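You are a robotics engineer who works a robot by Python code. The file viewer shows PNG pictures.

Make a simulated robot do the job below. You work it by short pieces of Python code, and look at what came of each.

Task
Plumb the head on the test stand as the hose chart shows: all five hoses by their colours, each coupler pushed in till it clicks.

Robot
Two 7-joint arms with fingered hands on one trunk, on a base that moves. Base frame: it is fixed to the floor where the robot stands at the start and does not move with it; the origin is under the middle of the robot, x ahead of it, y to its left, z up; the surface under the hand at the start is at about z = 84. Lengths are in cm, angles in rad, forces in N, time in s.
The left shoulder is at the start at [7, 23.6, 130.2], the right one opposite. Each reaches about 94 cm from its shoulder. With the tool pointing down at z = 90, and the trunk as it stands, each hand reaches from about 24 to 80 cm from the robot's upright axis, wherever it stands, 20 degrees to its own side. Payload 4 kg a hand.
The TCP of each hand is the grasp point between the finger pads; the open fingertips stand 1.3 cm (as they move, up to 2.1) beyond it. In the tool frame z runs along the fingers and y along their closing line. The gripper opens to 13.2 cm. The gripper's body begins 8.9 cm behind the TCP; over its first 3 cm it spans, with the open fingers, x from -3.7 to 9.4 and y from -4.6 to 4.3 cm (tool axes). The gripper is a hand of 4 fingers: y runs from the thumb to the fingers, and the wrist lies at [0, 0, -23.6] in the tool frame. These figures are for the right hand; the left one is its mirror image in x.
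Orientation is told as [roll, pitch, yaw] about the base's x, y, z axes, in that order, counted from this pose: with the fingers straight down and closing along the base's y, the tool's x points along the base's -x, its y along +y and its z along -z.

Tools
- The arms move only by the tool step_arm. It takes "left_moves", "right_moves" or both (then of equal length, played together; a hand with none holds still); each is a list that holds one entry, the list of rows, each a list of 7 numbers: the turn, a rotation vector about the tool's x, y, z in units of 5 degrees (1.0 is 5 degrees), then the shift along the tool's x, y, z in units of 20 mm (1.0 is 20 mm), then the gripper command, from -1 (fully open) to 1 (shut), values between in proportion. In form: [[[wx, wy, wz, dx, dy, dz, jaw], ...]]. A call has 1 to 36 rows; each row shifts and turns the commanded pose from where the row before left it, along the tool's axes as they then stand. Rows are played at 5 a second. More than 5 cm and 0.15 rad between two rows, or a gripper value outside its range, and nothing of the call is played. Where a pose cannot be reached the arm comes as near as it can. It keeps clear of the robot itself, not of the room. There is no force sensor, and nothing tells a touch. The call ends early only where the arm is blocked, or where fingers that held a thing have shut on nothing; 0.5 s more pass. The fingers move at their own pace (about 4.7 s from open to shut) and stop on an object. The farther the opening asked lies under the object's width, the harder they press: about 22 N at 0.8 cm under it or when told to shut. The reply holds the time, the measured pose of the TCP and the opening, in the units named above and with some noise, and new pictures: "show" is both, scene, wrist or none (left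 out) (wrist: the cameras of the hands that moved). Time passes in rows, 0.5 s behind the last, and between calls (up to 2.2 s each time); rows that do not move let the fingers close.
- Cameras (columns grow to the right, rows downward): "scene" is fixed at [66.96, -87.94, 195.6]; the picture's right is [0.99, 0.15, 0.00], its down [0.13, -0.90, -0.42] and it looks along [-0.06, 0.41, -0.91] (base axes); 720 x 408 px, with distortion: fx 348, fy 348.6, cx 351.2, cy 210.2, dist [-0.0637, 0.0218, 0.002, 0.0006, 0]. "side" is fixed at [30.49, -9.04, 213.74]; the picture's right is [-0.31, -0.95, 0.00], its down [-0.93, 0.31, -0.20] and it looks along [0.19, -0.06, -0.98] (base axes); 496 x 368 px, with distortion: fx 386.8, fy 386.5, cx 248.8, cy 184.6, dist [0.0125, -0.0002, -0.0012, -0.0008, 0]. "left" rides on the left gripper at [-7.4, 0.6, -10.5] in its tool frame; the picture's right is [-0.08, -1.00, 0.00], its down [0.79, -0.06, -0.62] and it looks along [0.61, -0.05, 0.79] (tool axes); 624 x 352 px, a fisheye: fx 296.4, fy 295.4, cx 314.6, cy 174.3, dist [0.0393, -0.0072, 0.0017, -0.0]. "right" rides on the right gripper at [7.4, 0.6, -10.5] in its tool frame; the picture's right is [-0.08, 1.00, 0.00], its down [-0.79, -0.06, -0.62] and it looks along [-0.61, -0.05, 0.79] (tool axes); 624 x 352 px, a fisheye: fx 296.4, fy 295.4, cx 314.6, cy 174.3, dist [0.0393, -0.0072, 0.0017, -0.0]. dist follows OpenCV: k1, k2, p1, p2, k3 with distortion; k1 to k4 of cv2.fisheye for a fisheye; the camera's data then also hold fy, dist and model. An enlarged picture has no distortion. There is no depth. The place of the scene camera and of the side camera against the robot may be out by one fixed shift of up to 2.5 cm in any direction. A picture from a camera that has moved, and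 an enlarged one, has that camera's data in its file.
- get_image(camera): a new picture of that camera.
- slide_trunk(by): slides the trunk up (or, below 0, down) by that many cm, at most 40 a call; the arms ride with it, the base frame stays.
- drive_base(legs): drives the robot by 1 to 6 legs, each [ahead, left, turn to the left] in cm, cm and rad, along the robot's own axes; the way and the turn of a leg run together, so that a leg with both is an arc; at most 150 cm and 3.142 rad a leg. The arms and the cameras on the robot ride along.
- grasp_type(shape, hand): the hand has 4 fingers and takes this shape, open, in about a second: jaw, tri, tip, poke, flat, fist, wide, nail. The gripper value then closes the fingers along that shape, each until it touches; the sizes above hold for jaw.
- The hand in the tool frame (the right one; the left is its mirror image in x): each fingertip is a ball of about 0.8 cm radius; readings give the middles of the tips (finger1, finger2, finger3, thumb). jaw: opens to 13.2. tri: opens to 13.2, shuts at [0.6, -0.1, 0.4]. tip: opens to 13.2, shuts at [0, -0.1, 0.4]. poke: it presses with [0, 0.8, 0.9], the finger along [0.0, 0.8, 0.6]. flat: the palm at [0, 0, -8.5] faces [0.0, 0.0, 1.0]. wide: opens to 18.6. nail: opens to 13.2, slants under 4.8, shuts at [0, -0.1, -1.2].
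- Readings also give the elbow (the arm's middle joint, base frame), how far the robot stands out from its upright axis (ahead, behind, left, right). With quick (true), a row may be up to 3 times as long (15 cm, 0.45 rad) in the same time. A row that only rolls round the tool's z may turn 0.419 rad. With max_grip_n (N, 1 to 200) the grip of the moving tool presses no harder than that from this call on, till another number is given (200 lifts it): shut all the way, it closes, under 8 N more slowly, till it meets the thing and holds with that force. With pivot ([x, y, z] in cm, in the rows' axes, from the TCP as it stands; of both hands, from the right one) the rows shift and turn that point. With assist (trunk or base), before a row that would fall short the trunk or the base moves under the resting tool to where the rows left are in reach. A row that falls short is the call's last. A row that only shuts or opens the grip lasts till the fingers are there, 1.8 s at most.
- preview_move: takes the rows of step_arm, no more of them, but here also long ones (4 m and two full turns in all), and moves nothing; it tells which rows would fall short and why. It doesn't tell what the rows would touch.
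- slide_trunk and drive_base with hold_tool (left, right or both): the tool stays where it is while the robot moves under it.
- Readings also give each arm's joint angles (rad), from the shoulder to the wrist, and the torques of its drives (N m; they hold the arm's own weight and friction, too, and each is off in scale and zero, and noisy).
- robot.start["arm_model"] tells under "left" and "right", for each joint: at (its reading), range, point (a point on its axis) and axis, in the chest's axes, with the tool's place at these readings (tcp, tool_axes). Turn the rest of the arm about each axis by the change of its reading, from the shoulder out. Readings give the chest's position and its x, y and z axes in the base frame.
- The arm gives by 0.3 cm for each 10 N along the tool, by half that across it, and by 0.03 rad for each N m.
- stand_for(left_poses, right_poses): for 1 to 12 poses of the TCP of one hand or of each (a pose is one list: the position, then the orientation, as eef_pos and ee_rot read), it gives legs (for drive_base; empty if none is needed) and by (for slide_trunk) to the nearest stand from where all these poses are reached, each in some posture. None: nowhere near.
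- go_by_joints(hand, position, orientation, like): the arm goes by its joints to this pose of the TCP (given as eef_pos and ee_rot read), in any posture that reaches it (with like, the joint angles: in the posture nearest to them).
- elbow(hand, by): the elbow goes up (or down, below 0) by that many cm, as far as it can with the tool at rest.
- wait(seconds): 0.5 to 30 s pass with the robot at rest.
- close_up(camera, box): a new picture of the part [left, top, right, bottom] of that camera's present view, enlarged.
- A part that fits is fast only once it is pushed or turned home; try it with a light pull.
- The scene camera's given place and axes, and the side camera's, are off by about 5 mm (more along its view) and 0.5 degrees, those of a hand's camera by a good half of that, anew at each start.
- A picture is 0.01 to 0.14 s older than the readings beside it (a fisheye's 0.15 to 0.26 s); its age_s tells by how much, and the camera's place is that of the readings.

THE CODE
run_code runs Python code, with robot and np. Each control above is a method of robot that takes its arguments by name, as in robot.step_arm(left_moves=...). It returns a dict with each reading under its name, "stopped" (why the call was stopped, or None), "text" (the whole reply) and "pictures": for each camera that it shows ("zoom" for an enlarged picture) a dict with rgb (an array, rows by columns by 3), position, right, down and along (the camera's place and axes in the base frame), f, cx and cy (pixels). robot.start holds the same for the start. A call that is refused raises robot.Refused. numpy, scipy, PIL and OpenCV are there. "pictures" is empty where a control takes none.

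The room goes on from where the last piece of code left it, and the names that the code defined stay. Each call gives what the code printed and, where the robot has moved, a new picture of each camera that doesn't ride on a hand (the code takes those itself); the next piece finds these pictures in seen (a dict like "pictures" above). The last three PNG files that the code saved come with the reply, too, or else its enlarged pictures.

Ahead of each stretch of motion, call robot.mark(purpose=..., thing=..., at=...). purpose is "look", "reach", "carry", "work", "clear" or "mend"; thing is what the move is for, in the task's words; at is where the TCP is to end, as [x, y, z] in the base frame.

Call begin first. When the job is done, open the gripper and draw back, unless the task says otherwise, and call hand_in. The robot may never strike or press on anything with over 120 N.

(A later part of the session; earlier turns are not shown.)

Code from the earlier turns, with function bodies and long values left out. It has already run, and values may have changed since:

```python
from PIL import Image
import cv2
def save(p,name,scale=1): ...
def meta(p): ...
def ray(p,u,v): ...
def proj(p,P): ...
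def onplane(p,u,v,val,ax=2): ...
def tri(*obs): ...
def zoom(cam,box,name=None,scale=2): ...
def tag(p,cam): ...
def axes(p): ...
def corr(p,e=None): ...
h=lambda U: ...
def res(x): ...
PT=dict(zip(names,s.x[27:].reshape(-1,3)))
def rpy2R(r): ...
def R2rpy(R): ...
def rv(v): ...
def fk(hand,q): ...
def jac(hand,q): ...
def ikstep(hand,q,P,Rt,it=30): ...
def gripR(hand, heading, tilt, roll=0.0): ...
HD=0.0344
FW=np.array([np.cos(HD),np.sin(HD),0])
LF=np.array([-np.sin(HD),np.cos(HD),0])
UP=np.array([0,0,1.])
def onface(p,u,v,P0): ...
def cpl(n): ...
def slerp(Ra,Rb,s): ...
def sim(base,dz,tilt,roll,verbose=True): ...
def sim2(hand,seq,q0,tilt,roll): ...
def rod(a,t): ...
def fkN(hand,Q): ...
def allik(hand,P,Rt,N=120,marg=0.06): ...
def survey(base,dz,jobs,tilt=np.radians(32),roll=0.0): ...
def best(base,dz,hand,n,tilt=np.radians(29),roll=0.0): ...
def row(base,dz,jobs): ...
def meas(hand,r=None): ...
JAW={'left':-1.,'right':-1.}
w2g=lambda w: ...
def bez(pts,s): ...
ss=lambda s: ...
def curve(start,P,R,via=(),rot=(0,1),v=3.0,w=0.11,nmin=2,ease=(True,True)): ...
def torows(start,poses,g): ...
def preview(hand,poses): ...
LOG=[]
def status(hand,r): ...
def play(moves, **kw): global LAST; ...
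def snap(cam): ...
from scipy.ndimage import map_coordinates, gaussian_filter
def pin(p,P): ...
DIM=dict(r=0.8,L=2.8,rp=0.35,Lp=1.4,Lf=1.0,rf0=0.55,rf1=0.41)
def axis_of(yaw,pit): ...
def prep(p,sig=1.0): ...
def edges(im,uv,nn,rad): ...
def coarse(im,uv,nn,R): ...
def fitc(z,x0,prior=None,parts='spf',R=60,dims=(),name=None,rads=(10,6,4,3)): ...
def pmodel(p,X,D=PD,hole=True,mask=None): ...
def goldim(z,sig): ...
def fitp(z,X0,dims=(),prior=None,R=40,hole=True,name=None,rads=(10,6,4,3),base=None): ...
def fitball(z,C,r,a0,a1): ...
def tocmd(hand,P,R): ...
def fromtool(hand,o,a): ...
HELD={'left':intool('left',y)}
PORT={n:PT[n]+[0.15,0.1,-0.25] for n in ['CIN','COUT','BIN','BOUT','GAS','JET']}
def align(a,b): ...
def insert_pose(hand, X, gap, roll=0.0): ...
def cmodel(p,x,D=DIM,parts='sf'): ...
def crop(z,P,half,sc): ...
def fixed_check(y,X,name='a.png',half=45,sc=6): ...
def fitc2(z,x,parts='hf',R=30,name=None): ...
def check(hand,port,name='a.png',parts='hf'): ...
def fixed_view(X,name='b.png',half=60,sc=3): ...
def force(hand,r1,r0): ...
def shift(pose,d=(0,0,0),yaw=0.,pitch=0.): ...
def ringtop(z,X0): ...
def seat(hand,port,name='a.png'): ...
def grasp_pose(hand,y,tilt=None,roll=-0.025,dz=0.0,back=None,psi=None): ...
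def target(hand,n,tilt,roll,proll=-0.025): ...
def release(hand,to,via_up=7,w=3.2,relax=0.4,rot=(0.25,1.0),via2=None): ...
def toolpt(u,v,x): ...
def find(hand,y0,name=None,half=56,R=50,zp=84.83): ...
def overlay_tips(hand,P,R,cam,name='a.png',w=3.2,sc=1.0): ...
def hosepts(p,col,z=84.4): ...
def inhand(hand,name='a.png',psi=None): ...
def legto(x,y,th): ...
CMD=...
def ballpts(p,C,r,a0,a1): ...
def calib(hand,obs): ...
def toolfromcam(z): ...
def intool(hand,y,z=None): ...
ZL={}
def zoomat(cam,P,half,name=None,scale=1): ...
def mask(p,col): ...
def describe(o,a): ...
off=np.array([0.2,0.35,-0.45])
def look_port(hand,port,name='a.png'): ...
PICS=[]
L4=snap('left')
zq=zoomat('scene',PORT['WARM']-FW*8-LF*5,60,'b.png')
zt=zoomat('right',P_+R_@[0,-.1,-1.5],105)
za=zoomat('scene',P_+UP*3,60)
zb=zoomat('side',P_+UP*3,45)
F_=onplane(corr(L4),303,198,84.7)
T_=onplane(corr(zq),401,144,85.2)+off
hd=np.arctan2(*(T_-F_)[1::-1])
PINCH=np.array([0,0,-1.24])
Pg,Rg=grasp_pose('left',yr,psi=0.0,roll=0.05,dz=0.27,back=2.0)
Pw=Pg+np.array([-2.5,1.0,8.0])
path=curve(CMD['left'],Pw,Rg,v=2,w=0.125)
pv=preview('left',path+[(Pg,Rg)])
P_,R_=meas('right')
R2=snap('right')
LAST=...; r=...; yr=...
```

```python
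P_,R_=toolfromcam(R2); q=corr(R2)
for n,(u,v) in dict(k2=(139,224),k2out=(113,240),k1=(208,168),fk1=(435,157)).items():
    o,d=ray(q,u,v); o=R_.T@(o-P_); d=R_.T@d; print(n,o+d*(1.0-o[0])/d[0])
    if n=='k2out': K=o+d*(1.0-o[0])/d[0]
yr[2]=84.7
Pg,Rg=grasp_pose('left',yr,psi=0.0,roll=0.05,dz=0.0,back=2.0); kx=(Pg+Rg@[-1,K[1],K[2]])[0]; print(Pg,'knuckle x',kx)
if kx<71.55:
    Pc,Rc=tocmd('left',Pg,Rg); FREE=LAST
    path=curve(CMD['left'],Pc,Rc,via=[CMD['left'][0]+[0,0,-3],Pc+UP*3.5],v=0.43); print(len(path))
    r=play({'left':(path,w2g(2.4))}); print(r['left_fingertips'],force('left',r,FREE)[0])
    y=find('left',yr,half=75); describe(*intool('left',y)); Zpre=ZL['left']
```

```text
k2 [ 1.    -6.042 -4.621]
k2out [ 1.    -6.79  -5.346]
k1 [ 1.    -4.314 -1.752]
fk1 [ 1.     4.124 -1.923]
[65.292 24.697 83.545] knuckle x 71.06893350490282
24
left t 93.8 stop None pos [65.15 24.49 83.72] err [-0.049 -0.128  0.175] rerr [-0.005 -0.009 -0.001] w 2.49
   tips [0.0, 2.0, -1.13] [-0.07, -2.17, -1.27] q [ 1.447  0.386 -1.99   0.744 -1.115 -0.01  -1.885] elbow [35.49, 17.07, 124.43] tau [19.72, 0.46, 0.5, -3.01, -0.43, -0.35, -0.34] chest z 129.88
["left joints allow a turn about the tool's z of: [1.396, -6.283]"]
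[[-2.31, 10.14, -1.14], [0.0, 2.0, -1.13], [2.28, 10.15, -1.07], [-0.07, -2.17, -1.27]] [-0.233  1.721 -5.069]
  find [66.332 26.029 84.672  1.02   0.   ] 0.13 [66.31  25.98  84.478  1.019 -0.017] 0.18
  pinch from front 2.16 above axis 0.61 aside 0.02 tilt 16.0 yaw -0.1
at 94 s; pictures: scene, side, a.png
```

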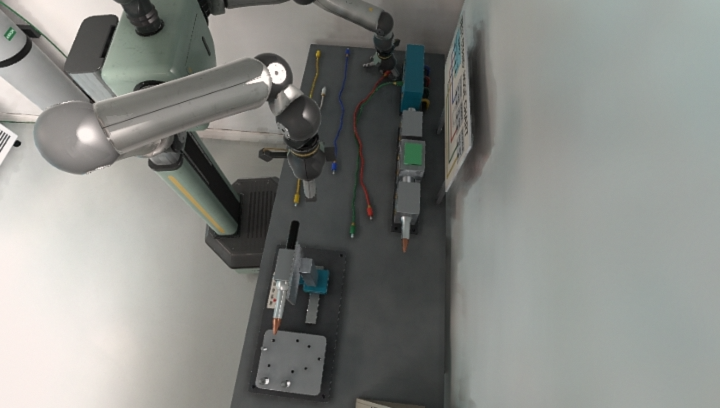

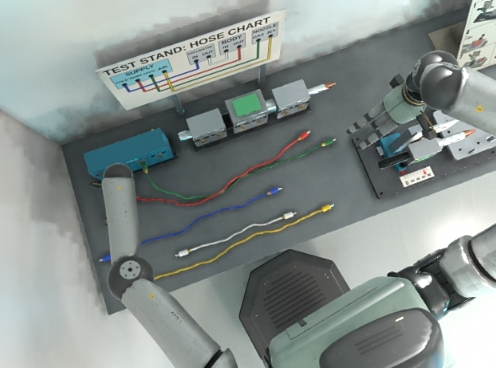

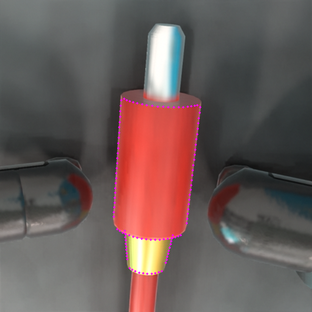

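```python
def cmodel(p,x,D=DIM,parts='sf'):
    O_=x[:3]; a=axis_of(x[3],x[4]); c=p['position']-O_; n=c-(c@a)*a; d=np.linalg.norm(n); n/=d; b=np.cross(a,n)
    segs=[]
    def side(s0,s1,r0,r1,k):
        s=np.linspace(s0,s1,k)[:,None]; r=np.linspace(r0,r1,k)[:,None]
        for sg in (1,-1): segs.append(O_+s*a+r*(r/d*n+sg*np.sqrt(np.clip(1-(r/d)**2,0,1))*b))
    def arc(s,r,k,t0,t1):
        t=np.linspace(t0,t1,k)[:,None]; segs.append(O_+s*a+r*(np.cos(t)*n+np.sin(t)*b))
    if 'h' in parts: side(-1.15,-.08,D['r'],D['r'],16)
    else: side(-D['L']+.12,-.1,D['r'],D['r'],24)
    if 'i' not in parts:
        arc(0,D['r'],14,-1.1,1.1)
        if FRONT: arc(0,D['r'],8,1.75,2.5); arc(0,D['r'],8,-2.5,-1.75)
    arc(-D['L'],D['r'],18,-1,1)
    if 'p' in parts: arc(D['Lp'],0.2,5,-.9,.9)
    if 'f' in parts:
        k=(D['rf1']-D['rf0']); side(-D['L']-.5*D['Lf'],-D['L']-.9*D['Lf'],D['rf0']+.5*k,D['rf0']+.9*k,8); arc(-D['L']-D['Lf'],D['rf1'],10,-1,1)
    uv=[pin(p,s) for s in segs]; nn=[]
    for u in uv:
        t=np.gradient(u,axis=0); t/=np.linalg.norm(t,axis=1)[:,None]; nn.append(np.c_[-t[:,1],t[:,0]])
    return np.vstack(uv),np.vstack(nn)
FRONT=True
for f_ in (lambda:fitc(Zpre,yr,parts='sf',R=10),lambda:fitc2(Zpre,yr,parts='sf',R=10),lambda:fitc(Zpre,yr,parts='hf',R=10)):
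    y,e=f_(); describe(*intool('left',y,Zpre)); print(e)
c1=(CMD['left'][0]-UP*0.15+0.1*axis_of(yr[3],0),CMD['left'][1])
r=play({'left':([c1,c1],[JAW['left'],1.0])}); print(r['left_fingertips'],force('left',r,FREE)[0]); y=inhand('left',psi=0.0); Zheld=ZL['left']
y,e=fitc(Zheld,y,parts='hf',R=0); describe(*intool('left',y,Zheld))
```

```text
pinch from front 2.20 above axis 0.47 aside 0.00 tilt 15.3 yaw -0.1
0.19768104523194896
  pinch from front 2.17 above axis 0.59 aside 0.01 tilt 15.4 yaw -0.1
0.13690087501835216
  pinch from front 2.20 above axis 0.47 aside 0.00 tilt 15.3 yaw -0.1
0.269431289325385
left t 95.4 stop None pos [65.21 24.71 83.65] err [-0.042  0.007  0.255] rerr [-0.     0.007  0.001] w 0.99
   tips [0.05, 1.06, -1.05] [0.02, -1.57, -1.37] q [ 1.44   0.363 -2.     0.702 -1.126  0.007 -1.899] elbow [35.7, 16.61, 124.23] tau [19.3, -0.02, 0.63, -2.95, 0.14, -0.19, -0.28] chest z 129.87
["left joints allow a turn about the tool's z of: [1.396, -6.283]"]
[[-2.28, 9.1, -0.29], [0.05, 1.06, -1.05], [2.35, 10.03, -0.89], [0.02, -1.57, -1.37]] [ 1.496  1.458 -7.038]
  pinch from front 2.02 above axis 0.39 aside 0.14 tilt 15.6 yaw -1.0
  fit 0.15
  pinch from front 2.04 above axis 0.30 aside 0.13 tilt 15.6 yaw -1.0
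at 95 s; pictures: scene, side, a.png
```

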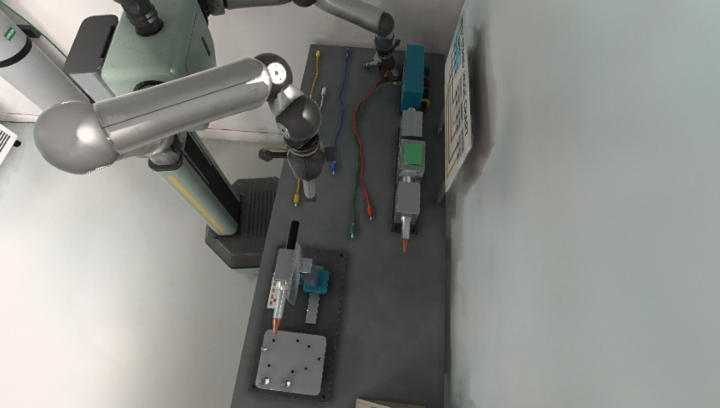

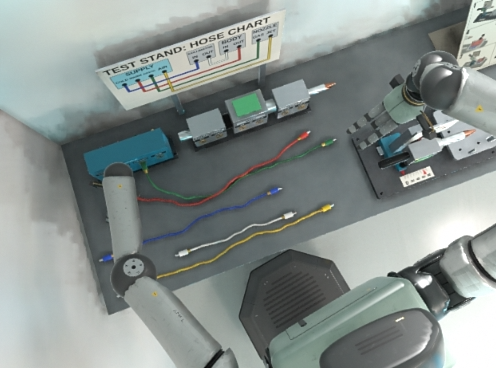

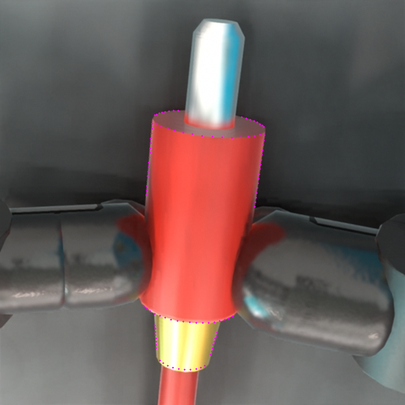

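```python
P,R=insert_pose('left',PORT['WARM'],4.4,0.0); P0=CMD['left'][0]
robot.mark(purpose="carry",thing="red hose's coupler to WARM",at=(P+FW*4.4).tolist())
path=curve(CMD['left'],P,R,via=[P0+UP*5.5,P+UP*0.5+LF*2],rot=(0.1,0.95),v=1.0,w=0.11); print(len(path))
r=play({'left':(path,None)}); FREE=r; print(r['left_fingertips'])
if r['stopped'] is None:
    y,X=look_port('left','WARM'); y_,e=fitc(ZL['left'],y,parts='hf',R=0); describe(*intool('left',y_)); fixed_check(y,X,'b.png',half=75,sc=3)
```

```text
16
left t 99.0 stop None pos [65.84 20.31 89.61] err [-0.094  0.02   0.061] rerr [-0.006 -0.    -0.   ] w 0.98
   tips [-0.03, 1.26, -1.18] [-0.01, -1.53, -1.29] q [ 1.641  0.623 -2.073  1.192 -0.906  0.096 -2.648] elbow [30.93, 24.18, 130.67] tau [21.67, -1.22, 4.37, -3.27, 0.2, -0.36, -0.28] chest z 130.01
["left joints allow a turn about the tool's z of: [0.524, -6.283]"]
[[-2.23, 7.81, 0.34], [-0.03, 1.26, -1.18], [2.33, 7.72, 0.35], [-0.01, -1.53, -1.29]]
  pinch from front 2.03 above axis 0.56 aside 0.14 tilt 13.2 yaw 0.2
  fit 0.14
  port [71.994 20.336 90.307] moved [-0.026 -0.014 -0.043] fit 0.31 tip-port [-2.98   0.049  0.14 ] yaw 1.3 pitch 2.5 cam d [-0.01  0.    0.  ]
  pinch from front 2.02 above axis 0.60 aside 0.15 tilt 13.5 yaw 0.2
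at 100 s; pictures: scene, side, a.png, b.png
```

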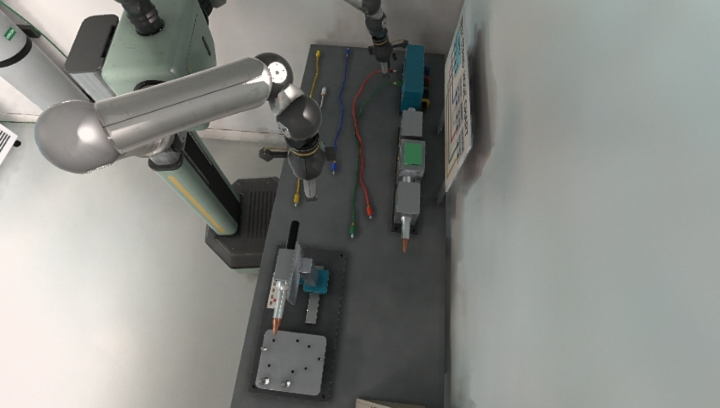

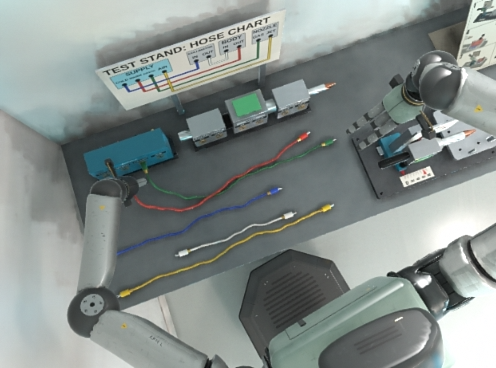

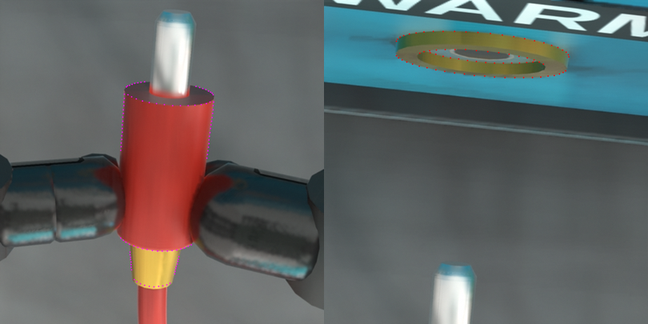

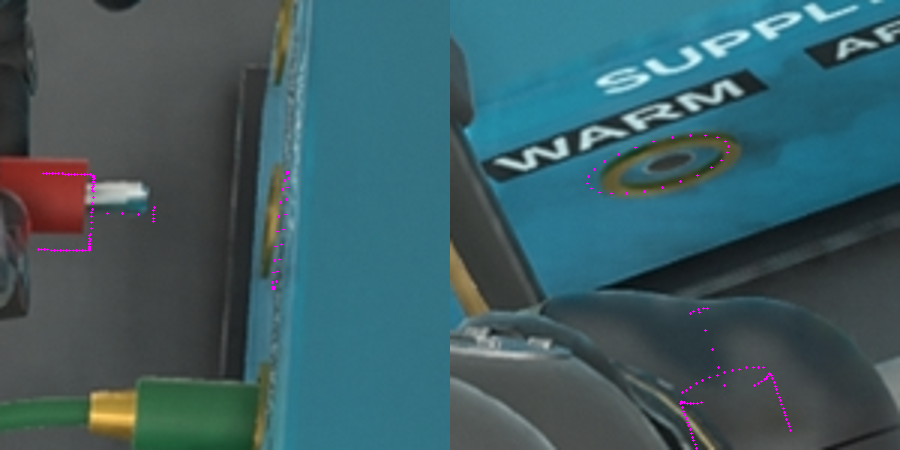

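```python
def home_cmd(hand,y,X,dz=-0.15):
    # commanded pose that would put the sleeve's front on the port, square (no load)
    o,a=HELD[hand]; Pc,Rc=CMD[hand]; Q=align(axis_of(y[3],y[4]),FW); R=Q@Rc
    return Pc+Rc@o+(X-y[:3])+UP*dz-R@o,R
PORT['WARM']=X; H=home_cmd('left',y,X,-0.17)
def hp(gap,yaw,lat=0.,dz=0.): return shift(H,(-gap,lat,dz),yaw)
robot.mark(purpose="work",thing="red hose's coupler into WARM",at=H[0].tolist())
a_=hp(1.65,0.035,-0.12)
path=curve(CMD['left'],*a_,v=0.8,ease=(True,False))+[hp(1.3,0.04,-0.13),hp(1.0,0.055,-0.13),hp(0.75,0.08,-0.12),hp(0.6,0.10,-0.1)]
r=play({'left':(path,None)}); print(force('left',r,FREE)[0])
def check(hand,port,parts='hf'):
    x=fromtool(hand,*HELD[hand]); z=zoomat(hand,x[:3]-1.3*FW,74); PICS.append((port,z)); B=np.stack([FW,LF,UP])
    y,e=fitc(z,x,parts=parts,R=30); describe(*intool(hand,y)); P,R=meas(hand)
    print('  fit %.2f'%e,'front-port',B@(y[:3]-PORT[port]),'yaw %.1f pitch %.1f'%(np.degrees(y[3]-HD),np.degrees(y[4])),'idle gap %.2f'%((PORT[port]-P-R@np.array(LAST[hand+'_fingertips'][0]))@FW-0.8))
    s=crop(zoomat('scene',PORT[port]-FW*1.5,60),PORT[port]-FW*1.8,60,3)[0]
    save(np.hstack([np.array(Image.fromarray(z['rgb']).resize((360,360),Image.LANCZOS)),s]),'a.png'); return y
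y=check('left','WARM')
```

```text
left t 101.8 stop None pos [69.35 20.1  89.31] err [-0.334 -0.269 -0.066] rerr [-0.005  0.005 -0.005] w 0.99
   tips [-0.03, 1.04, -1.11] [-0.09, -1.57, -1.39] q [ 1.593  0.435 -2.096  0.869 -0.96   0.243 -2.656] elbow [34.77, 19.3, 128.95] tau [25.21, -1.13, 3.58, -5.26, 1.5, -1.13, -0.24] chest z 129.94
["left joints allow a turn about the tool's z of: [0.698, -6.283]"]
[5.035 2.219 0.819]
  pinch from front 1.73 above axis 1.04 aside 0.20 tilt 16.3 yaw -1.1
  fit 0.13 front-port [-1.147 -0.225 -0.731] yaw 4.1 pitch -3.5 idle gap 0.31
at 102 s; pictures: scene, side, a.png
```

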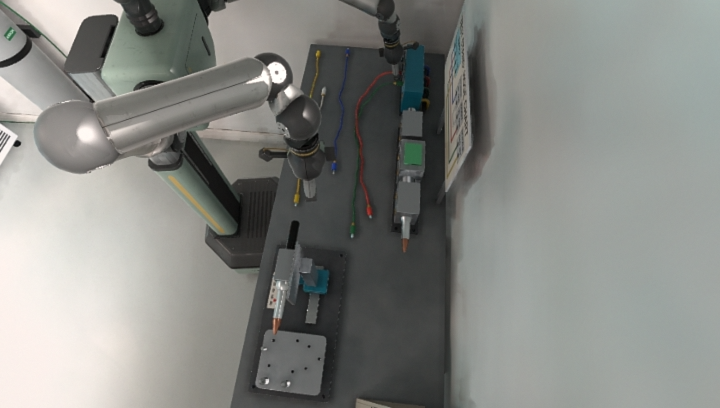

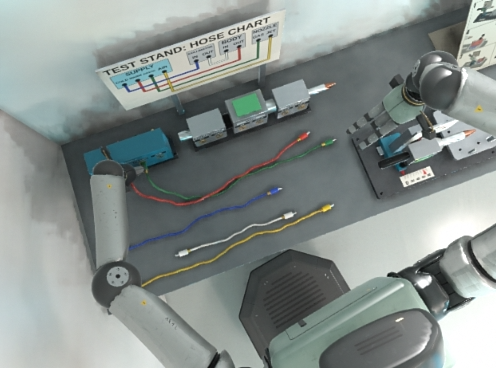

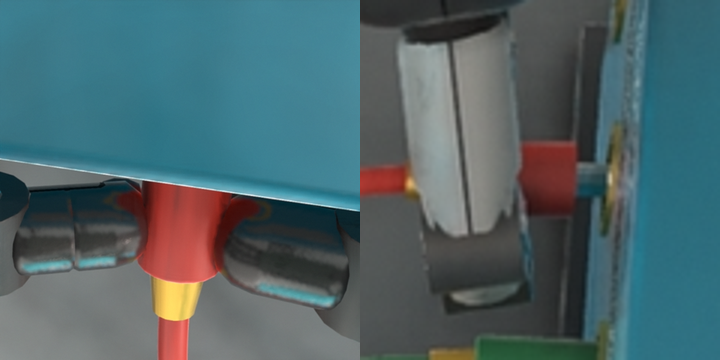

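```python
def scene_gap(hand,port,name='a.png'):
    P,R=meas(hand); o,a=HELD[hand]; B=np.stack([FW,LF,UP])
    print('  F',force(hand,LAST,FREE)[0],'front by kinematics',B@(P+R@PINCH-PORT[port])+[(o-PINCH)@a,0,0],'idle gap %.2f'%((PORT[port]-P-R@np.array(LAST[hand+'_fingertips'][0]))@FW-0.8))
    z=zoomat(hand,P+R@PINCH,74); s=crop(zoomat('scene',PORT[port]-FW*1.5,60),PORT[port]-FW*1.8,45,4)[0]
    save(np.hstack([np.array(Image.fromarray(z['rgb']).resize((360,360),Image.LANCZOS)),s]),name)
path=[hp(0.45,0.125,-0.12),hp(0.2,0.15,-0.12),hp(-0.1,0.175,-0.12),hp(-0.4,0.18,-0.12),hp(-0.6,0.175,-0.12)]
r=play({'left':(path,None)}); scene_gap('left','WARM')
```

```text
left t 103.3 stop None pos [70.2  20.27 89.4 ] err [-0.681 -0.141  0.024] rerr [ 0.001 -0.001 -0.005] w 0.96
   tips [-0.01, 1.09, -1.21] [-0.09, -1.57, -1.39] q [ 1.573  0.386 -2.094  0.778 -0.974  0.253 -2.609] elbow [35.69, 17.3, 128.26] tau [27.65, -3.04, 4.34, -7.05, 4.4, -1.84, -0.24] chest z 129.79
["left joints allow a turn about the tool's z of: [0.698, -6.283]"]
  F [15.923  2.915 -2.159] front by kinematics [-0.043 -0.052  0.3  ] idle gap 0.06
at 103 s; pictures: scene, side, a.png
```

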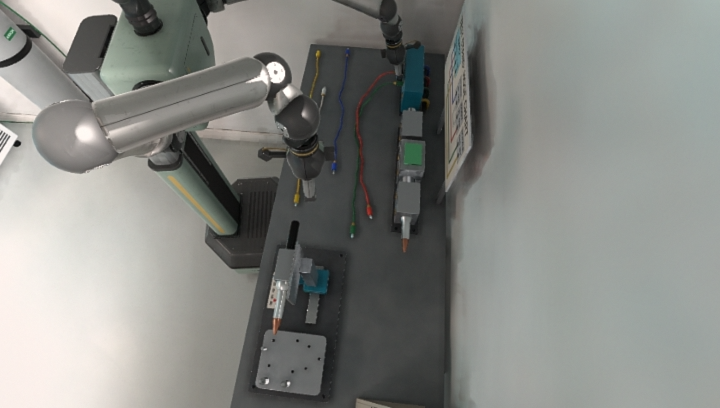

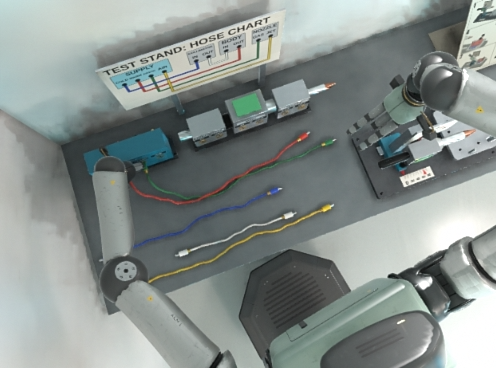

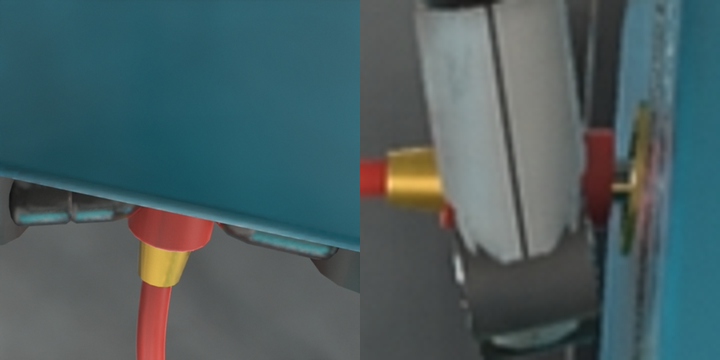

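```python
def at_port(hand,port,dist,yaw,lat=0.,dz=0.25,R=None):
    # commanded pose with the pinch 'dist' before the port's face
    R=rv(UP*yaw)@(H[1] if R is None else R); return PORT[port]-FW*dist+LF*lat+UP*dz-R@(PINCH+[0,-0.15,0])-OFF[hand],R
OFF={'left':meas('left',FREE)[0]-[c for c,r in LOG if r is FREE][0]['left'][0]}; print(OFF)
c1=hp(0.0,0.165,-0.12); g=w2g(1.95)
c2=at_port('left','WARM',4.05,0.03)
path=[c1,c1]+curve(c1,*c2,v=0.7); 
r=play({'left':(path,[1.0]+[g]*(len(path)-1))}); scene_gap('left','WARM')
```

```text
{'left': array([-0.094,  0.02 ,  0.061])}
left t 106.0 stop None pos [68.4  20.21 89.26] err [ 0.087 -0.133 -0.029] rerr [-0.     0.002 -0.003] w 1.98
   tips [0.01, 1.65, -1.06] [-0.02, -2.07, -1.32] q [ 1.613  0.49  -2.1    0.969 -0.944  0.216 -2.693] elbow [33.72, 20.84, 129.88] tau [22.79, -0.39, 3.44, -3.46, 0.15, -0.37, -0.25] chest z 129.86
["left joints allow a turn about the tool's z of: [0.524, -6.283]"]
  F [-0.437  0.58   0.973] front by kinematics [-1.844 -0.008  0.161] idle gap 1.08
at 106 s; pictures: scene, side, a.png
```

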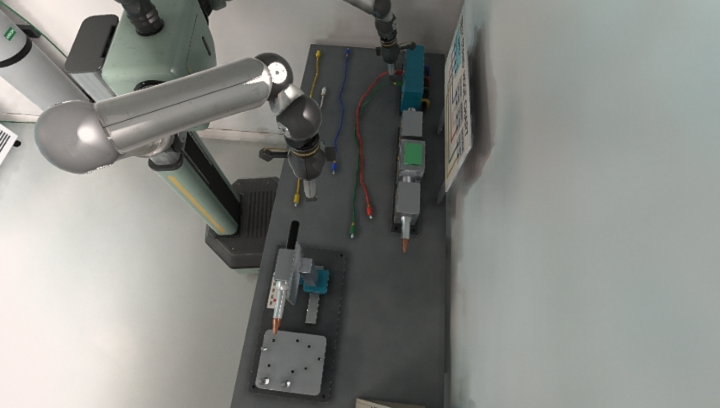

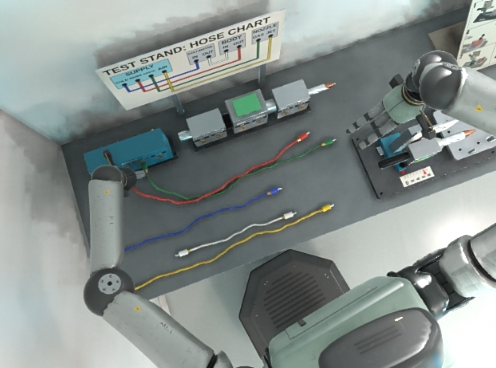

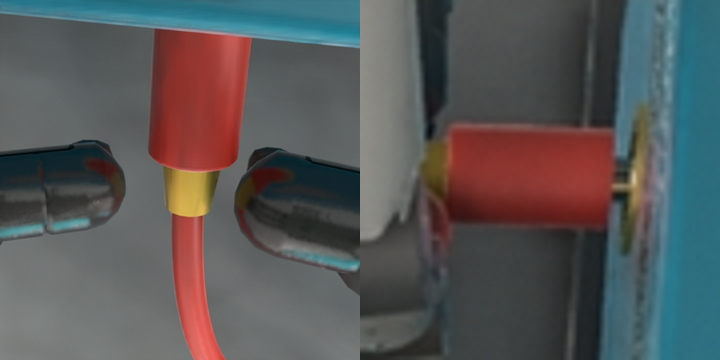

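```python
c0=CMD['left']; HELD['left']=(PINCH+[0,-.15,0]+3.3*HELD['left'][1],HELD['left'][1])
path=[shift(c0,(-0.03,0.05,0.02))]*2+[shift(c0,(d,0.05,0.02),0.02*d) for d in (0.25,0.6,0.95,1.2,1.35)]
r=play({'left':(path,[JAW['left']]+[1.0]*6)}); scene_gap('left','WARM')
```

```text
left t 108.7 stop None pos [68.79 20.25 89.29] err [-0.87  -0.197 -0.019] rerr [ 0.001  0.003 -0.009] w 0.34
   tips [-0.03, 0.84, -1.17] [-0.05, -1.17, -1.32] q [ 1.595  0.449 -2.107  0.888 -0.948  0.246 -2.695] elbow [34.68, 19.33, 129.32] tau [28.52, -2.5, 5.88, -6.78, 4.68, -2.28, -0.21] chest z 129.91
["left joints allow a turn about the tool's z of: [0.524, -6.283]"]
  F [17.233  3.055 -1.689] front by kinematics [-0.183  0.01   0.191] idle gap 0.44
at 109 s; pictures: scene, side, a.png
```

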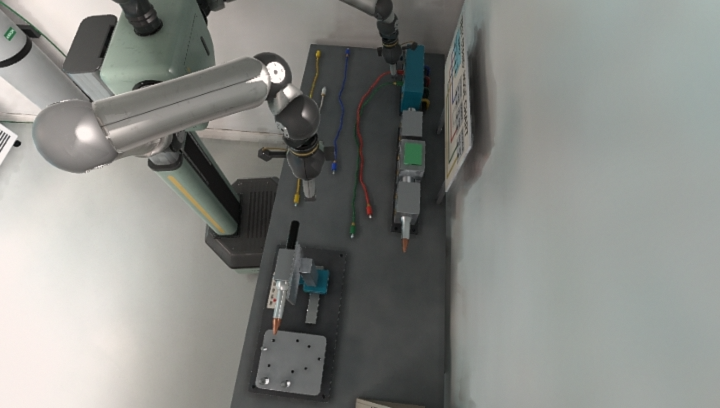

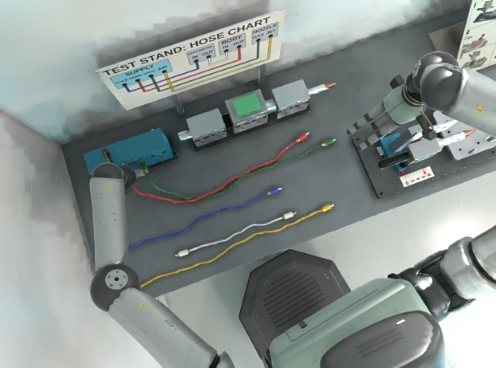

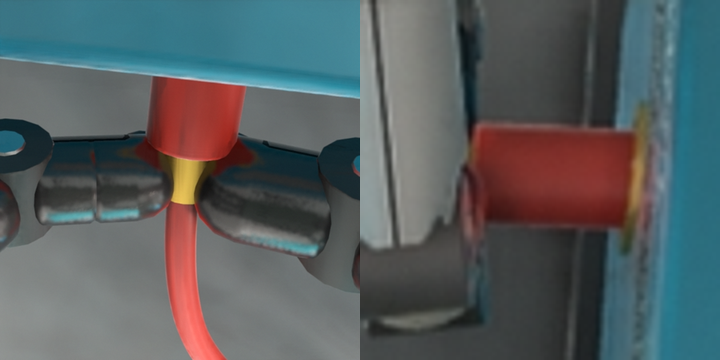

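```python
c0=CMD['left']
robot.mark(purpose="work",thing="red hose's coupler: press home and light pull at WARM",at=meas('left')[0].tolist())
path=[shift(c0,(d,0,0)) for d in (0.2,0.25,-0.3,-0.85,-1.25)]
r=play({'left':(path,None)}); scene_gap('left','WARM')
```

```text
left t 110.0 stop None pos [68.74 20.3  89.39] err [ 0.329 -0.104  0.081] rerr [-0.     0.    -0.003] w 0.28
   tips [0.04, 0.63, -1.19] [-0.05, -1.17, -1.32] q [ 1.609  0.482 -2.094  0.953 -0.946  0.211 -2.672] elbow [34.17, 20.43, 129.71] tau [21.99, -0.46, 2.71, -3.03, -0.41, -0.15, -0.25] chest z 129.87
["left joints allow a turn about the tool's z of: [0.524, -6.283]"]
  F [-2.467  0.37   0.748] front by kinematics [-0.235  0.062  0.291] idle gap 0.48
at 110 s; pictures: scene, side, a.png
```

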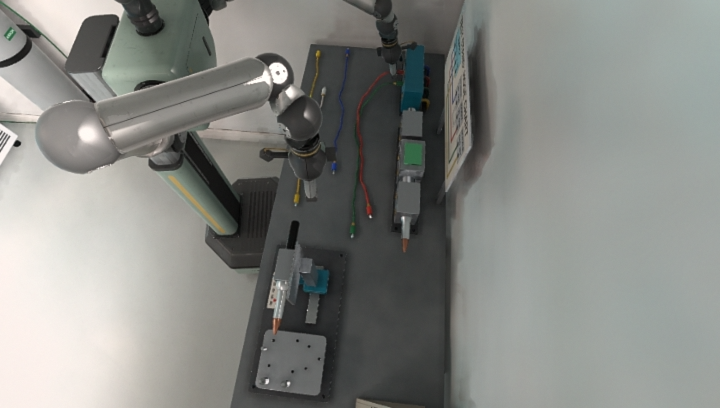

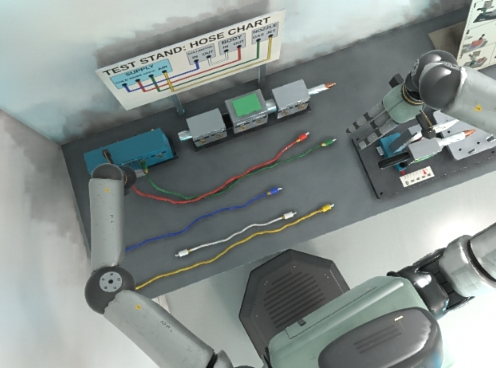

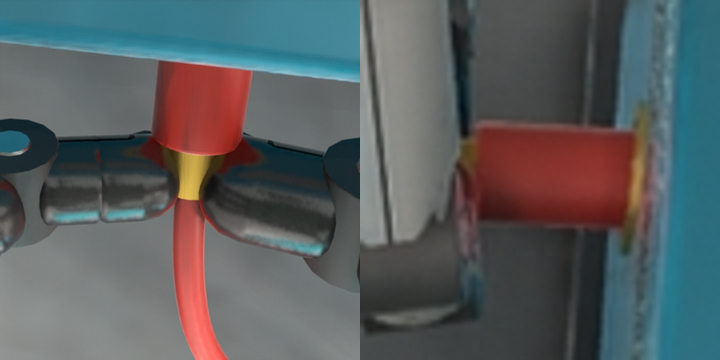

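```python
def release(hand,to,pull=0.25,w=2.3,rot=(0.2,0.92),via2=None,up=7,v=3.0):
    c0=CMD[hand]; c1=shift(c0,(0.2,0,0)); g=w2g(w)
    via=[c1[0]+UP*up-FW*1.5]+[to[0]+UP*5 if via2 is None else via2]
    p=curve(c1,to[0],to[1],via=via,rot=rot,v=v,w=0.135)
    pre=([shift(c0,(-pull,0,0))] if pull else [])+[c1]
    return pre+[c1]+p,[JAW[hand]]*len(pre)+[w2g(1.9)]*3+[g]*(len(p)-2)
def find_fixed(y0,cam='side',name=None):
    global FRONT
    z=zoomat(cam,y0[:3]-1.3*axis_of(y0[3],0),41 if cam=='side' else 60); FRONT=False; res=[]
    for dy in (0,-.15,.15):
        x=np.array(y0,float); x[2]=85.3; x[3]+=dy
        res.append(fitc(z,x,parts='sf',R=24,prior=lambda y:[(y[2]-85.3)*50,y[4]*200],rads=(3,2,2)))
    y,e=min(res,key=lambda t:t[1]); FRONT=True
    if name:
        im,u0,v0=crop(z,y[:3]-1.3*axis_of(y[3],0),70,2)
        for u,v in cmodel(corr(z),y,DIM,'sf')[0]: cv2.circle(im,(int((u-u0+.5)*2),int((v-v0+.5)*2)),0,(255,0,255),-1)
        save(im,name)
    print('  fixed',y,'%.2f'%e); y[:3]+=[0.2,0.25,-0.6]; return y
_,hd=cpl('bL'); yb=find_fixed(np.r_[PT['bL_T']-1.4*axis_of(hd,0),hd,0])
TILT=np.radians(24); PROLL=0.075
Pg,Rg=grasp_pose('left',yb,psi=0.0,roll=PROLL,back=2.05); print(Pg,'camera body y',(Pg+Rg@[-9.6,0,-8.9])[1])
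path,g=release('left',(Pg+UP*2.6,Rg))
pv=preview('left',path+[(Pg-UP*.3,Rg)]); print(pv.split('\n')[0],len(path))
if pv.startswith('every'):
    robot.mark(purpose="reach",thing="blue hose's coupler",at=Pg.tolist())
    r=play({'left':(path,g)}); FREE=r; y=find('left',yb,half=66); describe(*intool('left',y)); fixed_view(PORT['WARM']-LF*3,half=90,sc=2)
```

```text
fixed [44.666 33.228 88.168  1.873  0.   ] 0.23
[45.13  31.941 86.447] camera body y 37.12667439655936
every row is in reach 22
left t 115.4 stop None pos [45.09 31.92 89.13] err [-0.04  -0.021  0.083] rerr [-0.003  0.003  0.   ] w 2.2
   tips [0.04, 1.92, -1.02] [-0.03, -2.1, -1.28] q [ 1.717  0.756 -2.234  1.449 -1.372 -0.072 -0.796] elbow [27.36, 27.52, 131.85] tau [18.93, -1.9, 3.38, -2.28, -0.96, -0.54, -0.29] chest z 129.96
["left joints allow a turn about the tool's z of: [2.269, -3.84]"]
  find [45.315 33.122 87.5    1.861 -0.055] 0.17 [45.328 33.13  87.369  1.854 -0.054] 0.13
  pinch from front 1.85 above axis 2.71 aside 0.71 tilt 26.9 yaw -1.4
at 115 s; pictures: scene, side, a.png, b.png
```

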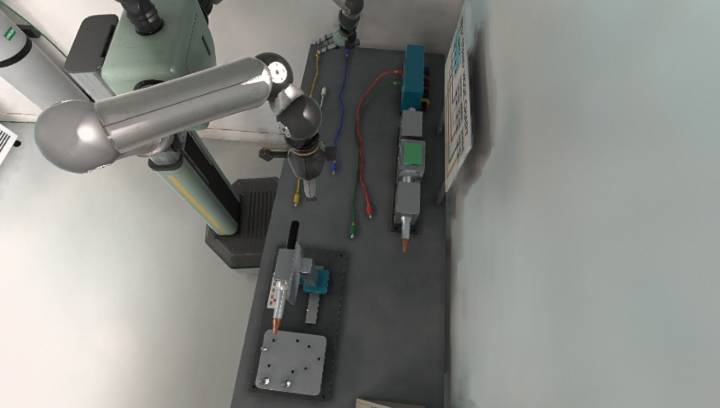

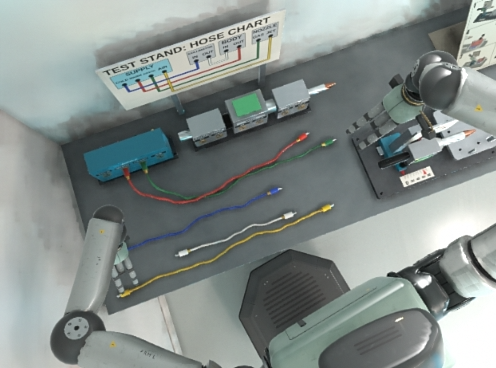

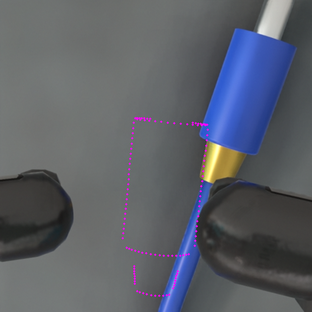

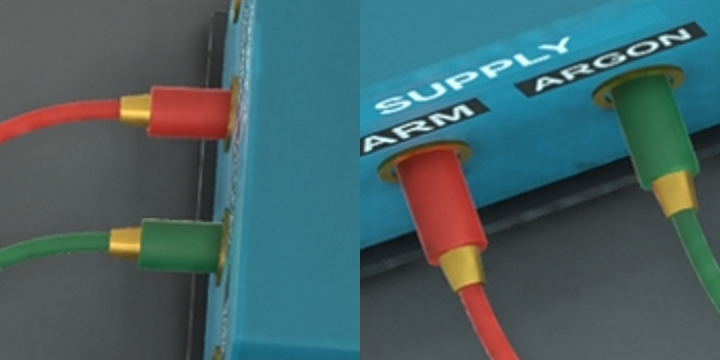

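```python
def mask(p,col):
    a=p['rgb'].astype(int); r_,g_,b_=a[...,0],a[...,1],a[...,2]
    if col=='w': return (a.min(2)>165)&(a.max(2)-a.min(2)<35)
    return {'g':(g_>r_+28)&(g_>b_+10),'r':(r_>g_+55)&(r_>b_+55),'b':(b_>r_+45)&(b_>g_+35),'y':(r_>b_+70)&(g_>b_+55)}[col]
def find(hand,y0,col,name='a.png',half=66,R=40,z=None):
    global FRONT
    z=z or zoomat(hand,y0[:3]-1.3*axis_of(y0[3],0),half); p=corr(z); M=mask(z,col).astype(float); best_=None
    S,T=np.meshgrid(np.linspace(-2.6,-.2,7),np.linspace(-.65,.65,5)); S=S.ravel()[:,None];T=T.ravel()[:,None]
    So=np.r_[np.linspace(-2.6,-.2,7),np.linspace(-2.6,-.2,7),.55,.55,-3.3,-3.3][:,None]; To=np.r_[[1.]*7,[-1.]*7,.6,-.6,.72,-.72][:,None]
    for dy in np.arange(-.3,.31,.06):
        a=axis_of(y0[3]+dy,0); b=np.cross(UP,a); ui=pin(p,y0[:3]+S*a+T*b+UP*.3); uo=pin(p,y0[:3]+So*a+To*b)
        c=pin(p,y0[:3]); ex=pin(p,y0[:3]+[1,0,0])-c; ey=pin(p,y0[:3]+[0,1,0])-c
        G=np.array([[i,j] for i in np.arange(-1.6,1.61,.08) for j in np.arange(-1.6,1.61,.08)]); D=G@np.vstack([ex,ey])
        f=lambda u:map_coordinates(M,[(D[:,None]+u)[...,1],(D[:,None]+u)[...,0]],order=1).mean(1)
        sc=f(ui)-f(uo); k=sc>=sc.max()-0.01; cand=(sc.max()+1e-3*k.sum(),np.r_[y0[:2]+G[k].mean(0),y0[2],y0[3]+dy,0])
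        if best_ is None or cand[0]>best_[0]: best_=cand
    x=best_[1]; FRONT=(p['position']-x[:3])@axis_of(x[3],0)>0.5
    y,e=fitc(z,x,parts='sf',R=12); y2,e2=fitc2(z,y,parts='sf',R=0); y=(y+y2)/2
    o=z['rgb'].copy()
    for u,v in cmodel(p,y,DIM,'sf')[0]: cv2.circle(o,(int(round(u)),int(round(v))),2,(255,0,255),-1)
    save(o,name,0.45); ok=best_[0]>0.75 and abs(y[2]-y0[2])<0.7 and abs(y[4])<0.08
    print('  find',y,'score %.2f fit %.2f %.2f'%(best_[0],e,e2),'OK' if ok else 'BAD'); return y,ok
_,hd=cpl('bL'); yb=np.r_[PT['bL_T']-1.4*axis_of(hd,0)+[0,.5,0],hd,0]; yb[2]=84.7
yb,ok=find('left',yb,'b')
```

```text
find [46.899 35.697 84.562  1.636  0.007] score 1.01 fit 0.25 0.12 OK
at 115 s; pictures: a.png
```

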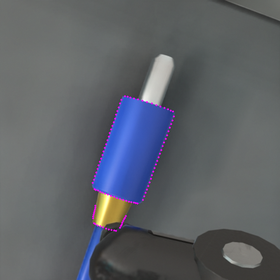

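```python
def descend(hand,y,col,zp=84.55,roll=None,v=1.2):
    y=y.copy(); y[2]=zp; y[4]=0
    Pg,Rg=grasp_pose(hand,y,psi=0.0,roll=PROLL if roll is None else roll,back=2.05)
    Pm,Rm=meas(hand); Pz,_=toolfromcam(ZL[hand]); Pc,Rc=tocmd(hand,Pg,Rg); Pc[:2]-=0.5*(Pz-Pm)[:2]
    r=play({hand:(curve(CMD[hand],Pc,Rc,via=[Pc+UP*min(3,0.8*(CMD[hand][0][2]-Pc[2]))],v=v),None)}); print('  F',force(hand,r,FREE)[0])
    y[2]=84.7; y,ok=find(hand,y,col,half=75); describe(*intool(hand,y)); return y,ok
robot.mark(purpose="reach",thing="blue hose's coupler",at=[47,34.1,83.7])
y,ok=descend('left',yb,'b')
```

```text
left t 117.7 stop None pos [47.01 34.19 83.85] err [ 0.17  -0.025  0.504] rerr [ 0.    -0.011  0.   ] w 2.34
   tips [0.04, 1.92, -1.02] [0.03, -1.99, -1.53] q [ 1.597  0.766 -2.224  1.367 -1.203 -0.204 -1.068] elbow [27.46, 27.8, 129.08] tau [12.9, -0.74, 1.61, 0.07, -0.14, 0.89, -0.42] chest z 129.86
["left joints allow a turn about the tool's z of: [1.92, -4.189]"]
  F [ -1.291  -1.695 -12.053]
  find [46.786 35.801 84.623  1.637 -0.012] score 1.01 fit 0.28 0.12 OK
  pinch from front 2.11 above axis 0.40 aside -0.06 tilt 24.9 yaw -0.1
at 118 s; pictures: scene, side, a.png
```

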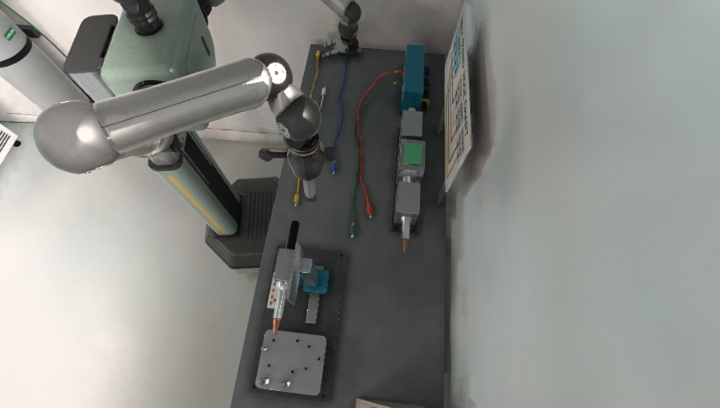

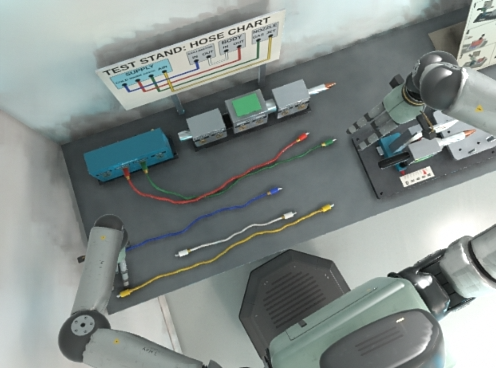

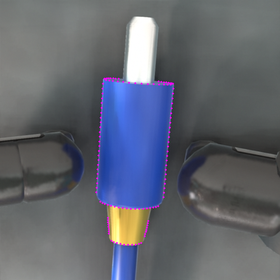

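```python
def inhand(hand,name='a.png',init=False):
    global FRONT
    if init:
        R=gripR(hand,0,TILT); a=R.T@[1,0,0]; HELD[hand]=(PINCH+[0,-.15,0]+2.05*a+R.T@[0,0,-0.4],a)
    x=fromtool(hand,*HELD[hand]); z=zoomat(hand,x[:3]-1.3*axis_of(x[3],0),76); FRONT=(z['position']-x[:3])@axis_of(x[3],x[4])>0.6
    P,R=toolfromcam(z); x[:3]=P+R@HELD[hand][0]
    y1,e1=fitc(z,x,parts='hf',R=40); y2,e=fitc2(z,y1,R=0); y=(y1+y2)/2; HELD[hand]=intool(hand,y,z); describe(*HELD[hand]); print('  fit %.2f %.2f dz %.2f'%(e1,e,y2[2]-y1[2]))
    o=z['rgb'].copy()
    for u,v in cmodel(corr(z),y,DIM,'hf')[0]: cv2.circle(o,(int(round(u)),int(round(v))),1,(255,0,255),-1)
    save(o,name,0.6); return y
def extent(hand,path):
    sx=-1 if hand=='left' else 1
    pts=np.array([[2.3*sx,11.1,-1.2],[-2.3*sx,11.1,-1.2],[9.6*sx,2,-8.9],[9.6*sx,-1,-8.9],[0,-7,-4.6],[-2.3*sx,7.8,1.2],[3.1*sx,7.8,0.8]])
    W=np.vstack([P+pts@R.T for P,R in path]); return W.min(0),W.max(0)
def shut(hand,up=0.1):
    c1=(CMD[hand][0]+UP*up,CMD[hand][1]); r=play({hand:([c1,c1],[JAW[hand],1.0])}); return inhand(hand,init=True)
y=shut('left',0.15)
PORT['COLD']=PORT['WARM']+6*LF
P,R=insert_pose('left',PORT['COLD'],3.3,0.0); P,R=shift((P,R),(0,0,0.1),-0.02,-0.035); P0=CMD['left'][0]
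path=curve(CMD['left'],P,R,via=[P0+UP*6+[0,-1,0],P-FW*9+UP*0.7+LF*0.5],rot=(0.15,0.95),v=1.9,w=0.12); print(len(path),extent('left',path))
pv=preview('left',path+[shift((P,R),(4.2,0,0),0.12)]); print(pv.split('\n')[0])
if pv.startswith('every') and 0.85<LAST['left_width']<1.2 and extent('left',path)[1][1]<40.2:
    robot.mark(purpose="carry",thing="blue hose's coupler to COLD",at=(P+FW*3.3).tolist())
    r=play({'left':(path,None)}); FREE=r
    if r['stopped'] is None: y,X=look_port('left','COLD'); fixed_check(y,X,'b.png',half=60,sc=3)
```

```text
left t 119.4 stop None pos [46.77 34.14 83.95] err [-0.07  -0.075  0.454] rerr [-0.003  0.004 -0.002] w 1.03
   tips [-0.03, 1.05, -1.02] [0.03, -1.67, -1.37] q [ 1.597  0.761 -2.224  1.36  -1.211 -0.192 -1.075] elbow [27.41, 27.61, 128.69] tau [15.24, -0.76, 1.8, -2.24, -0.3, -0.24, -0.27] chest z 129.85
["left joints allow a turn about the tool's z of: [1.92, -4.189]"]
  pinch from front 2.16 above axis 0.35 aside 0.13 tilt 24.9 yaw -0.1
  fit 0.21 0.12 dz -0.00
21 (array([35.854, 19.252, 82.465]), array([ 72.203,  39.351, 101.748]))
every row is in reach
left t 124.6 stop None pos [66.83 26.09 89.7 ] err [ 0.02  -0.189  0.089] rerr [ 0.001  0.003 -0.002] w 1.04
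   tips [-0.04, 1.21, -1.03] [0.03, -1.67, -1.37] q [ 1.662  0.724 -2.166  1.192 -0.707  0.11  -2.745] elbow [28.36, 26.69, 130.89] tau [20.93, -1.61, 4.23, -3.6, 0.47, -0.47, -0.27] chest z 129.79
["left joints allow a turn about the tool's z of: [0.349, -6.283]"]
  pinch from front 2.16 above axis 0.60 aside 0.13 tilt 23.7 yaw 0.4
  fit 0.38 0.24 dz 0.08
  port [71.936 26.34  90.42 ] moved [0.149 0.007 0.113] fit 0.18 tip-port [-2.05  -0.165 -0.078] yaw -0.6 pitch -0.8 cam d [0. 0. 0.]
at 125 s; pictures: scene, side, a.png, b.png
```

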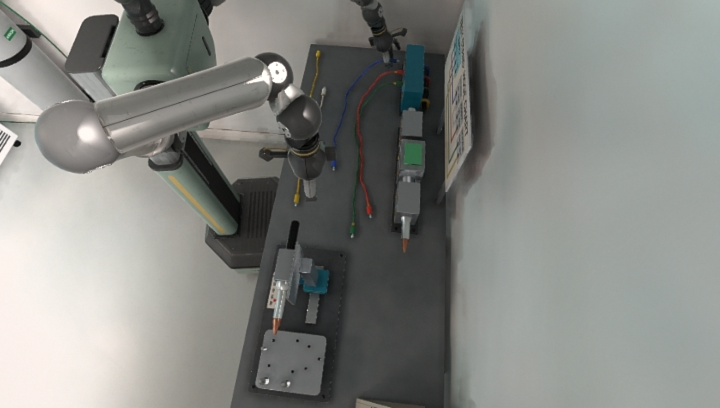

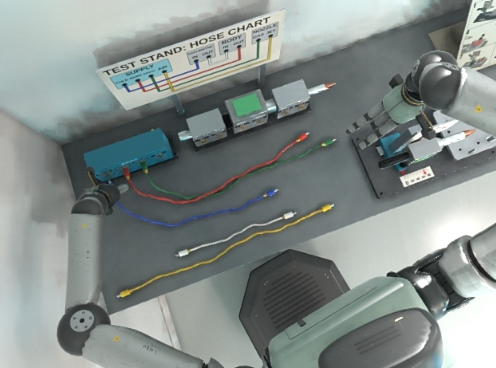

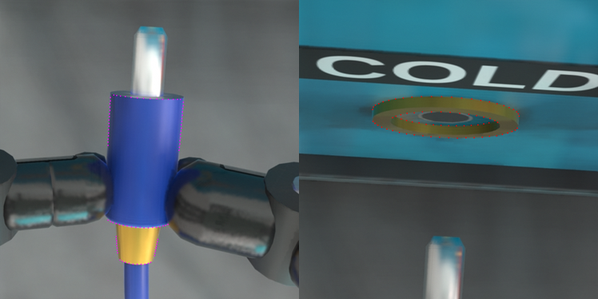

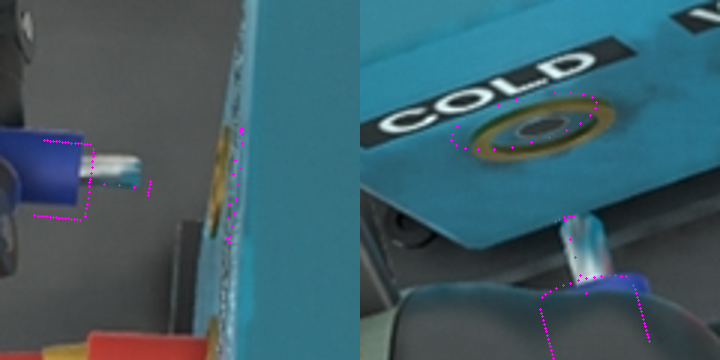

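```python
PORT['COLD']=X-FW*0.08; H=home_cmd('left',y,PORT['COLD'],-0.2); OFF['left']=meas('left')[0]-CMD['left'][0]
robot.mark(purpose="work",thing="blue hose's coupler into COLD",at=H[0].tolist())
path=curve(CMD['left'],*hp(1.65,0,-0.04),v=0.8,ease=(True,False))+[hp(1.25,0,-.04),hp(0.9,0,-.04),hp(0.65,0,-.04)]
r=play({'left':(path,None)}); scene_gap('left','COLD','b.png')
def kgap(hand,port):
    P,R=meas(hand); o,a=HELD[hand]; return float((PORT[port]-P-R@PINCH)@FW-(o-PINCH)@a)
if force('left',r,FREE)[0][0]<9 and kgap('left','COLD')<1.1:
    r=play({'left':([hp(g_,0,-.04) for g_ in (0.35,-0.05,-0.45,-0.75,-0.95)],None)}); scene_gap('left','COLD')
```

```text
left t 126.7 stop None pos [69.33 26.26 89.46] err [-0.2   -0.206  0.013] rerr [ 0.002 -0.001 -0.001] w 1.04
   tips [-0.04, 1.21, -1.03] [0.03, -1.67, -1.37] q [ 1.625  0.651 -2.161  1.063 -0.691  0.154 -2.751] elbow [30.02, 24.82, 129.45] tau [22.97, -1.85, 5.26, -4.11, 1.84, -0.94, -0.29] chest z 129.79
["left joints allow a turn about the tool's z of: [0.524, -6.283]"]
  F [ 5.249  0.479 -0.419] front by kinematics [-0.871  0.013  0.174] idle gap -0.55
left t 127.9 stop None pos [70.4  26.49 89.54] err [-0.729 -0.031  0.093] rerr [ 0.001  0.005 -0.001] w 0.93
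   tips [0.05, 1.12, -1.12] [-0.09, -1.52, -1.39] q [ 1.606  0.602 -2.164  0.976 -0.693  0.199 -2.761] elbow [31.02, 23.71, 129.31] tau [27.5, -4.65, 7.46, -6.83, 4.75, -1.93, -0.24] chest z 129.85
["left joints allow a turn about the tool's z of: [0.524, -6.283]"]
  F [16.8    1.699 -0.932] front by kinematics [0.213 0.206 0.257] idle gap -1.62
at 128 s; pictures: scene, side, b.png, a.png
```

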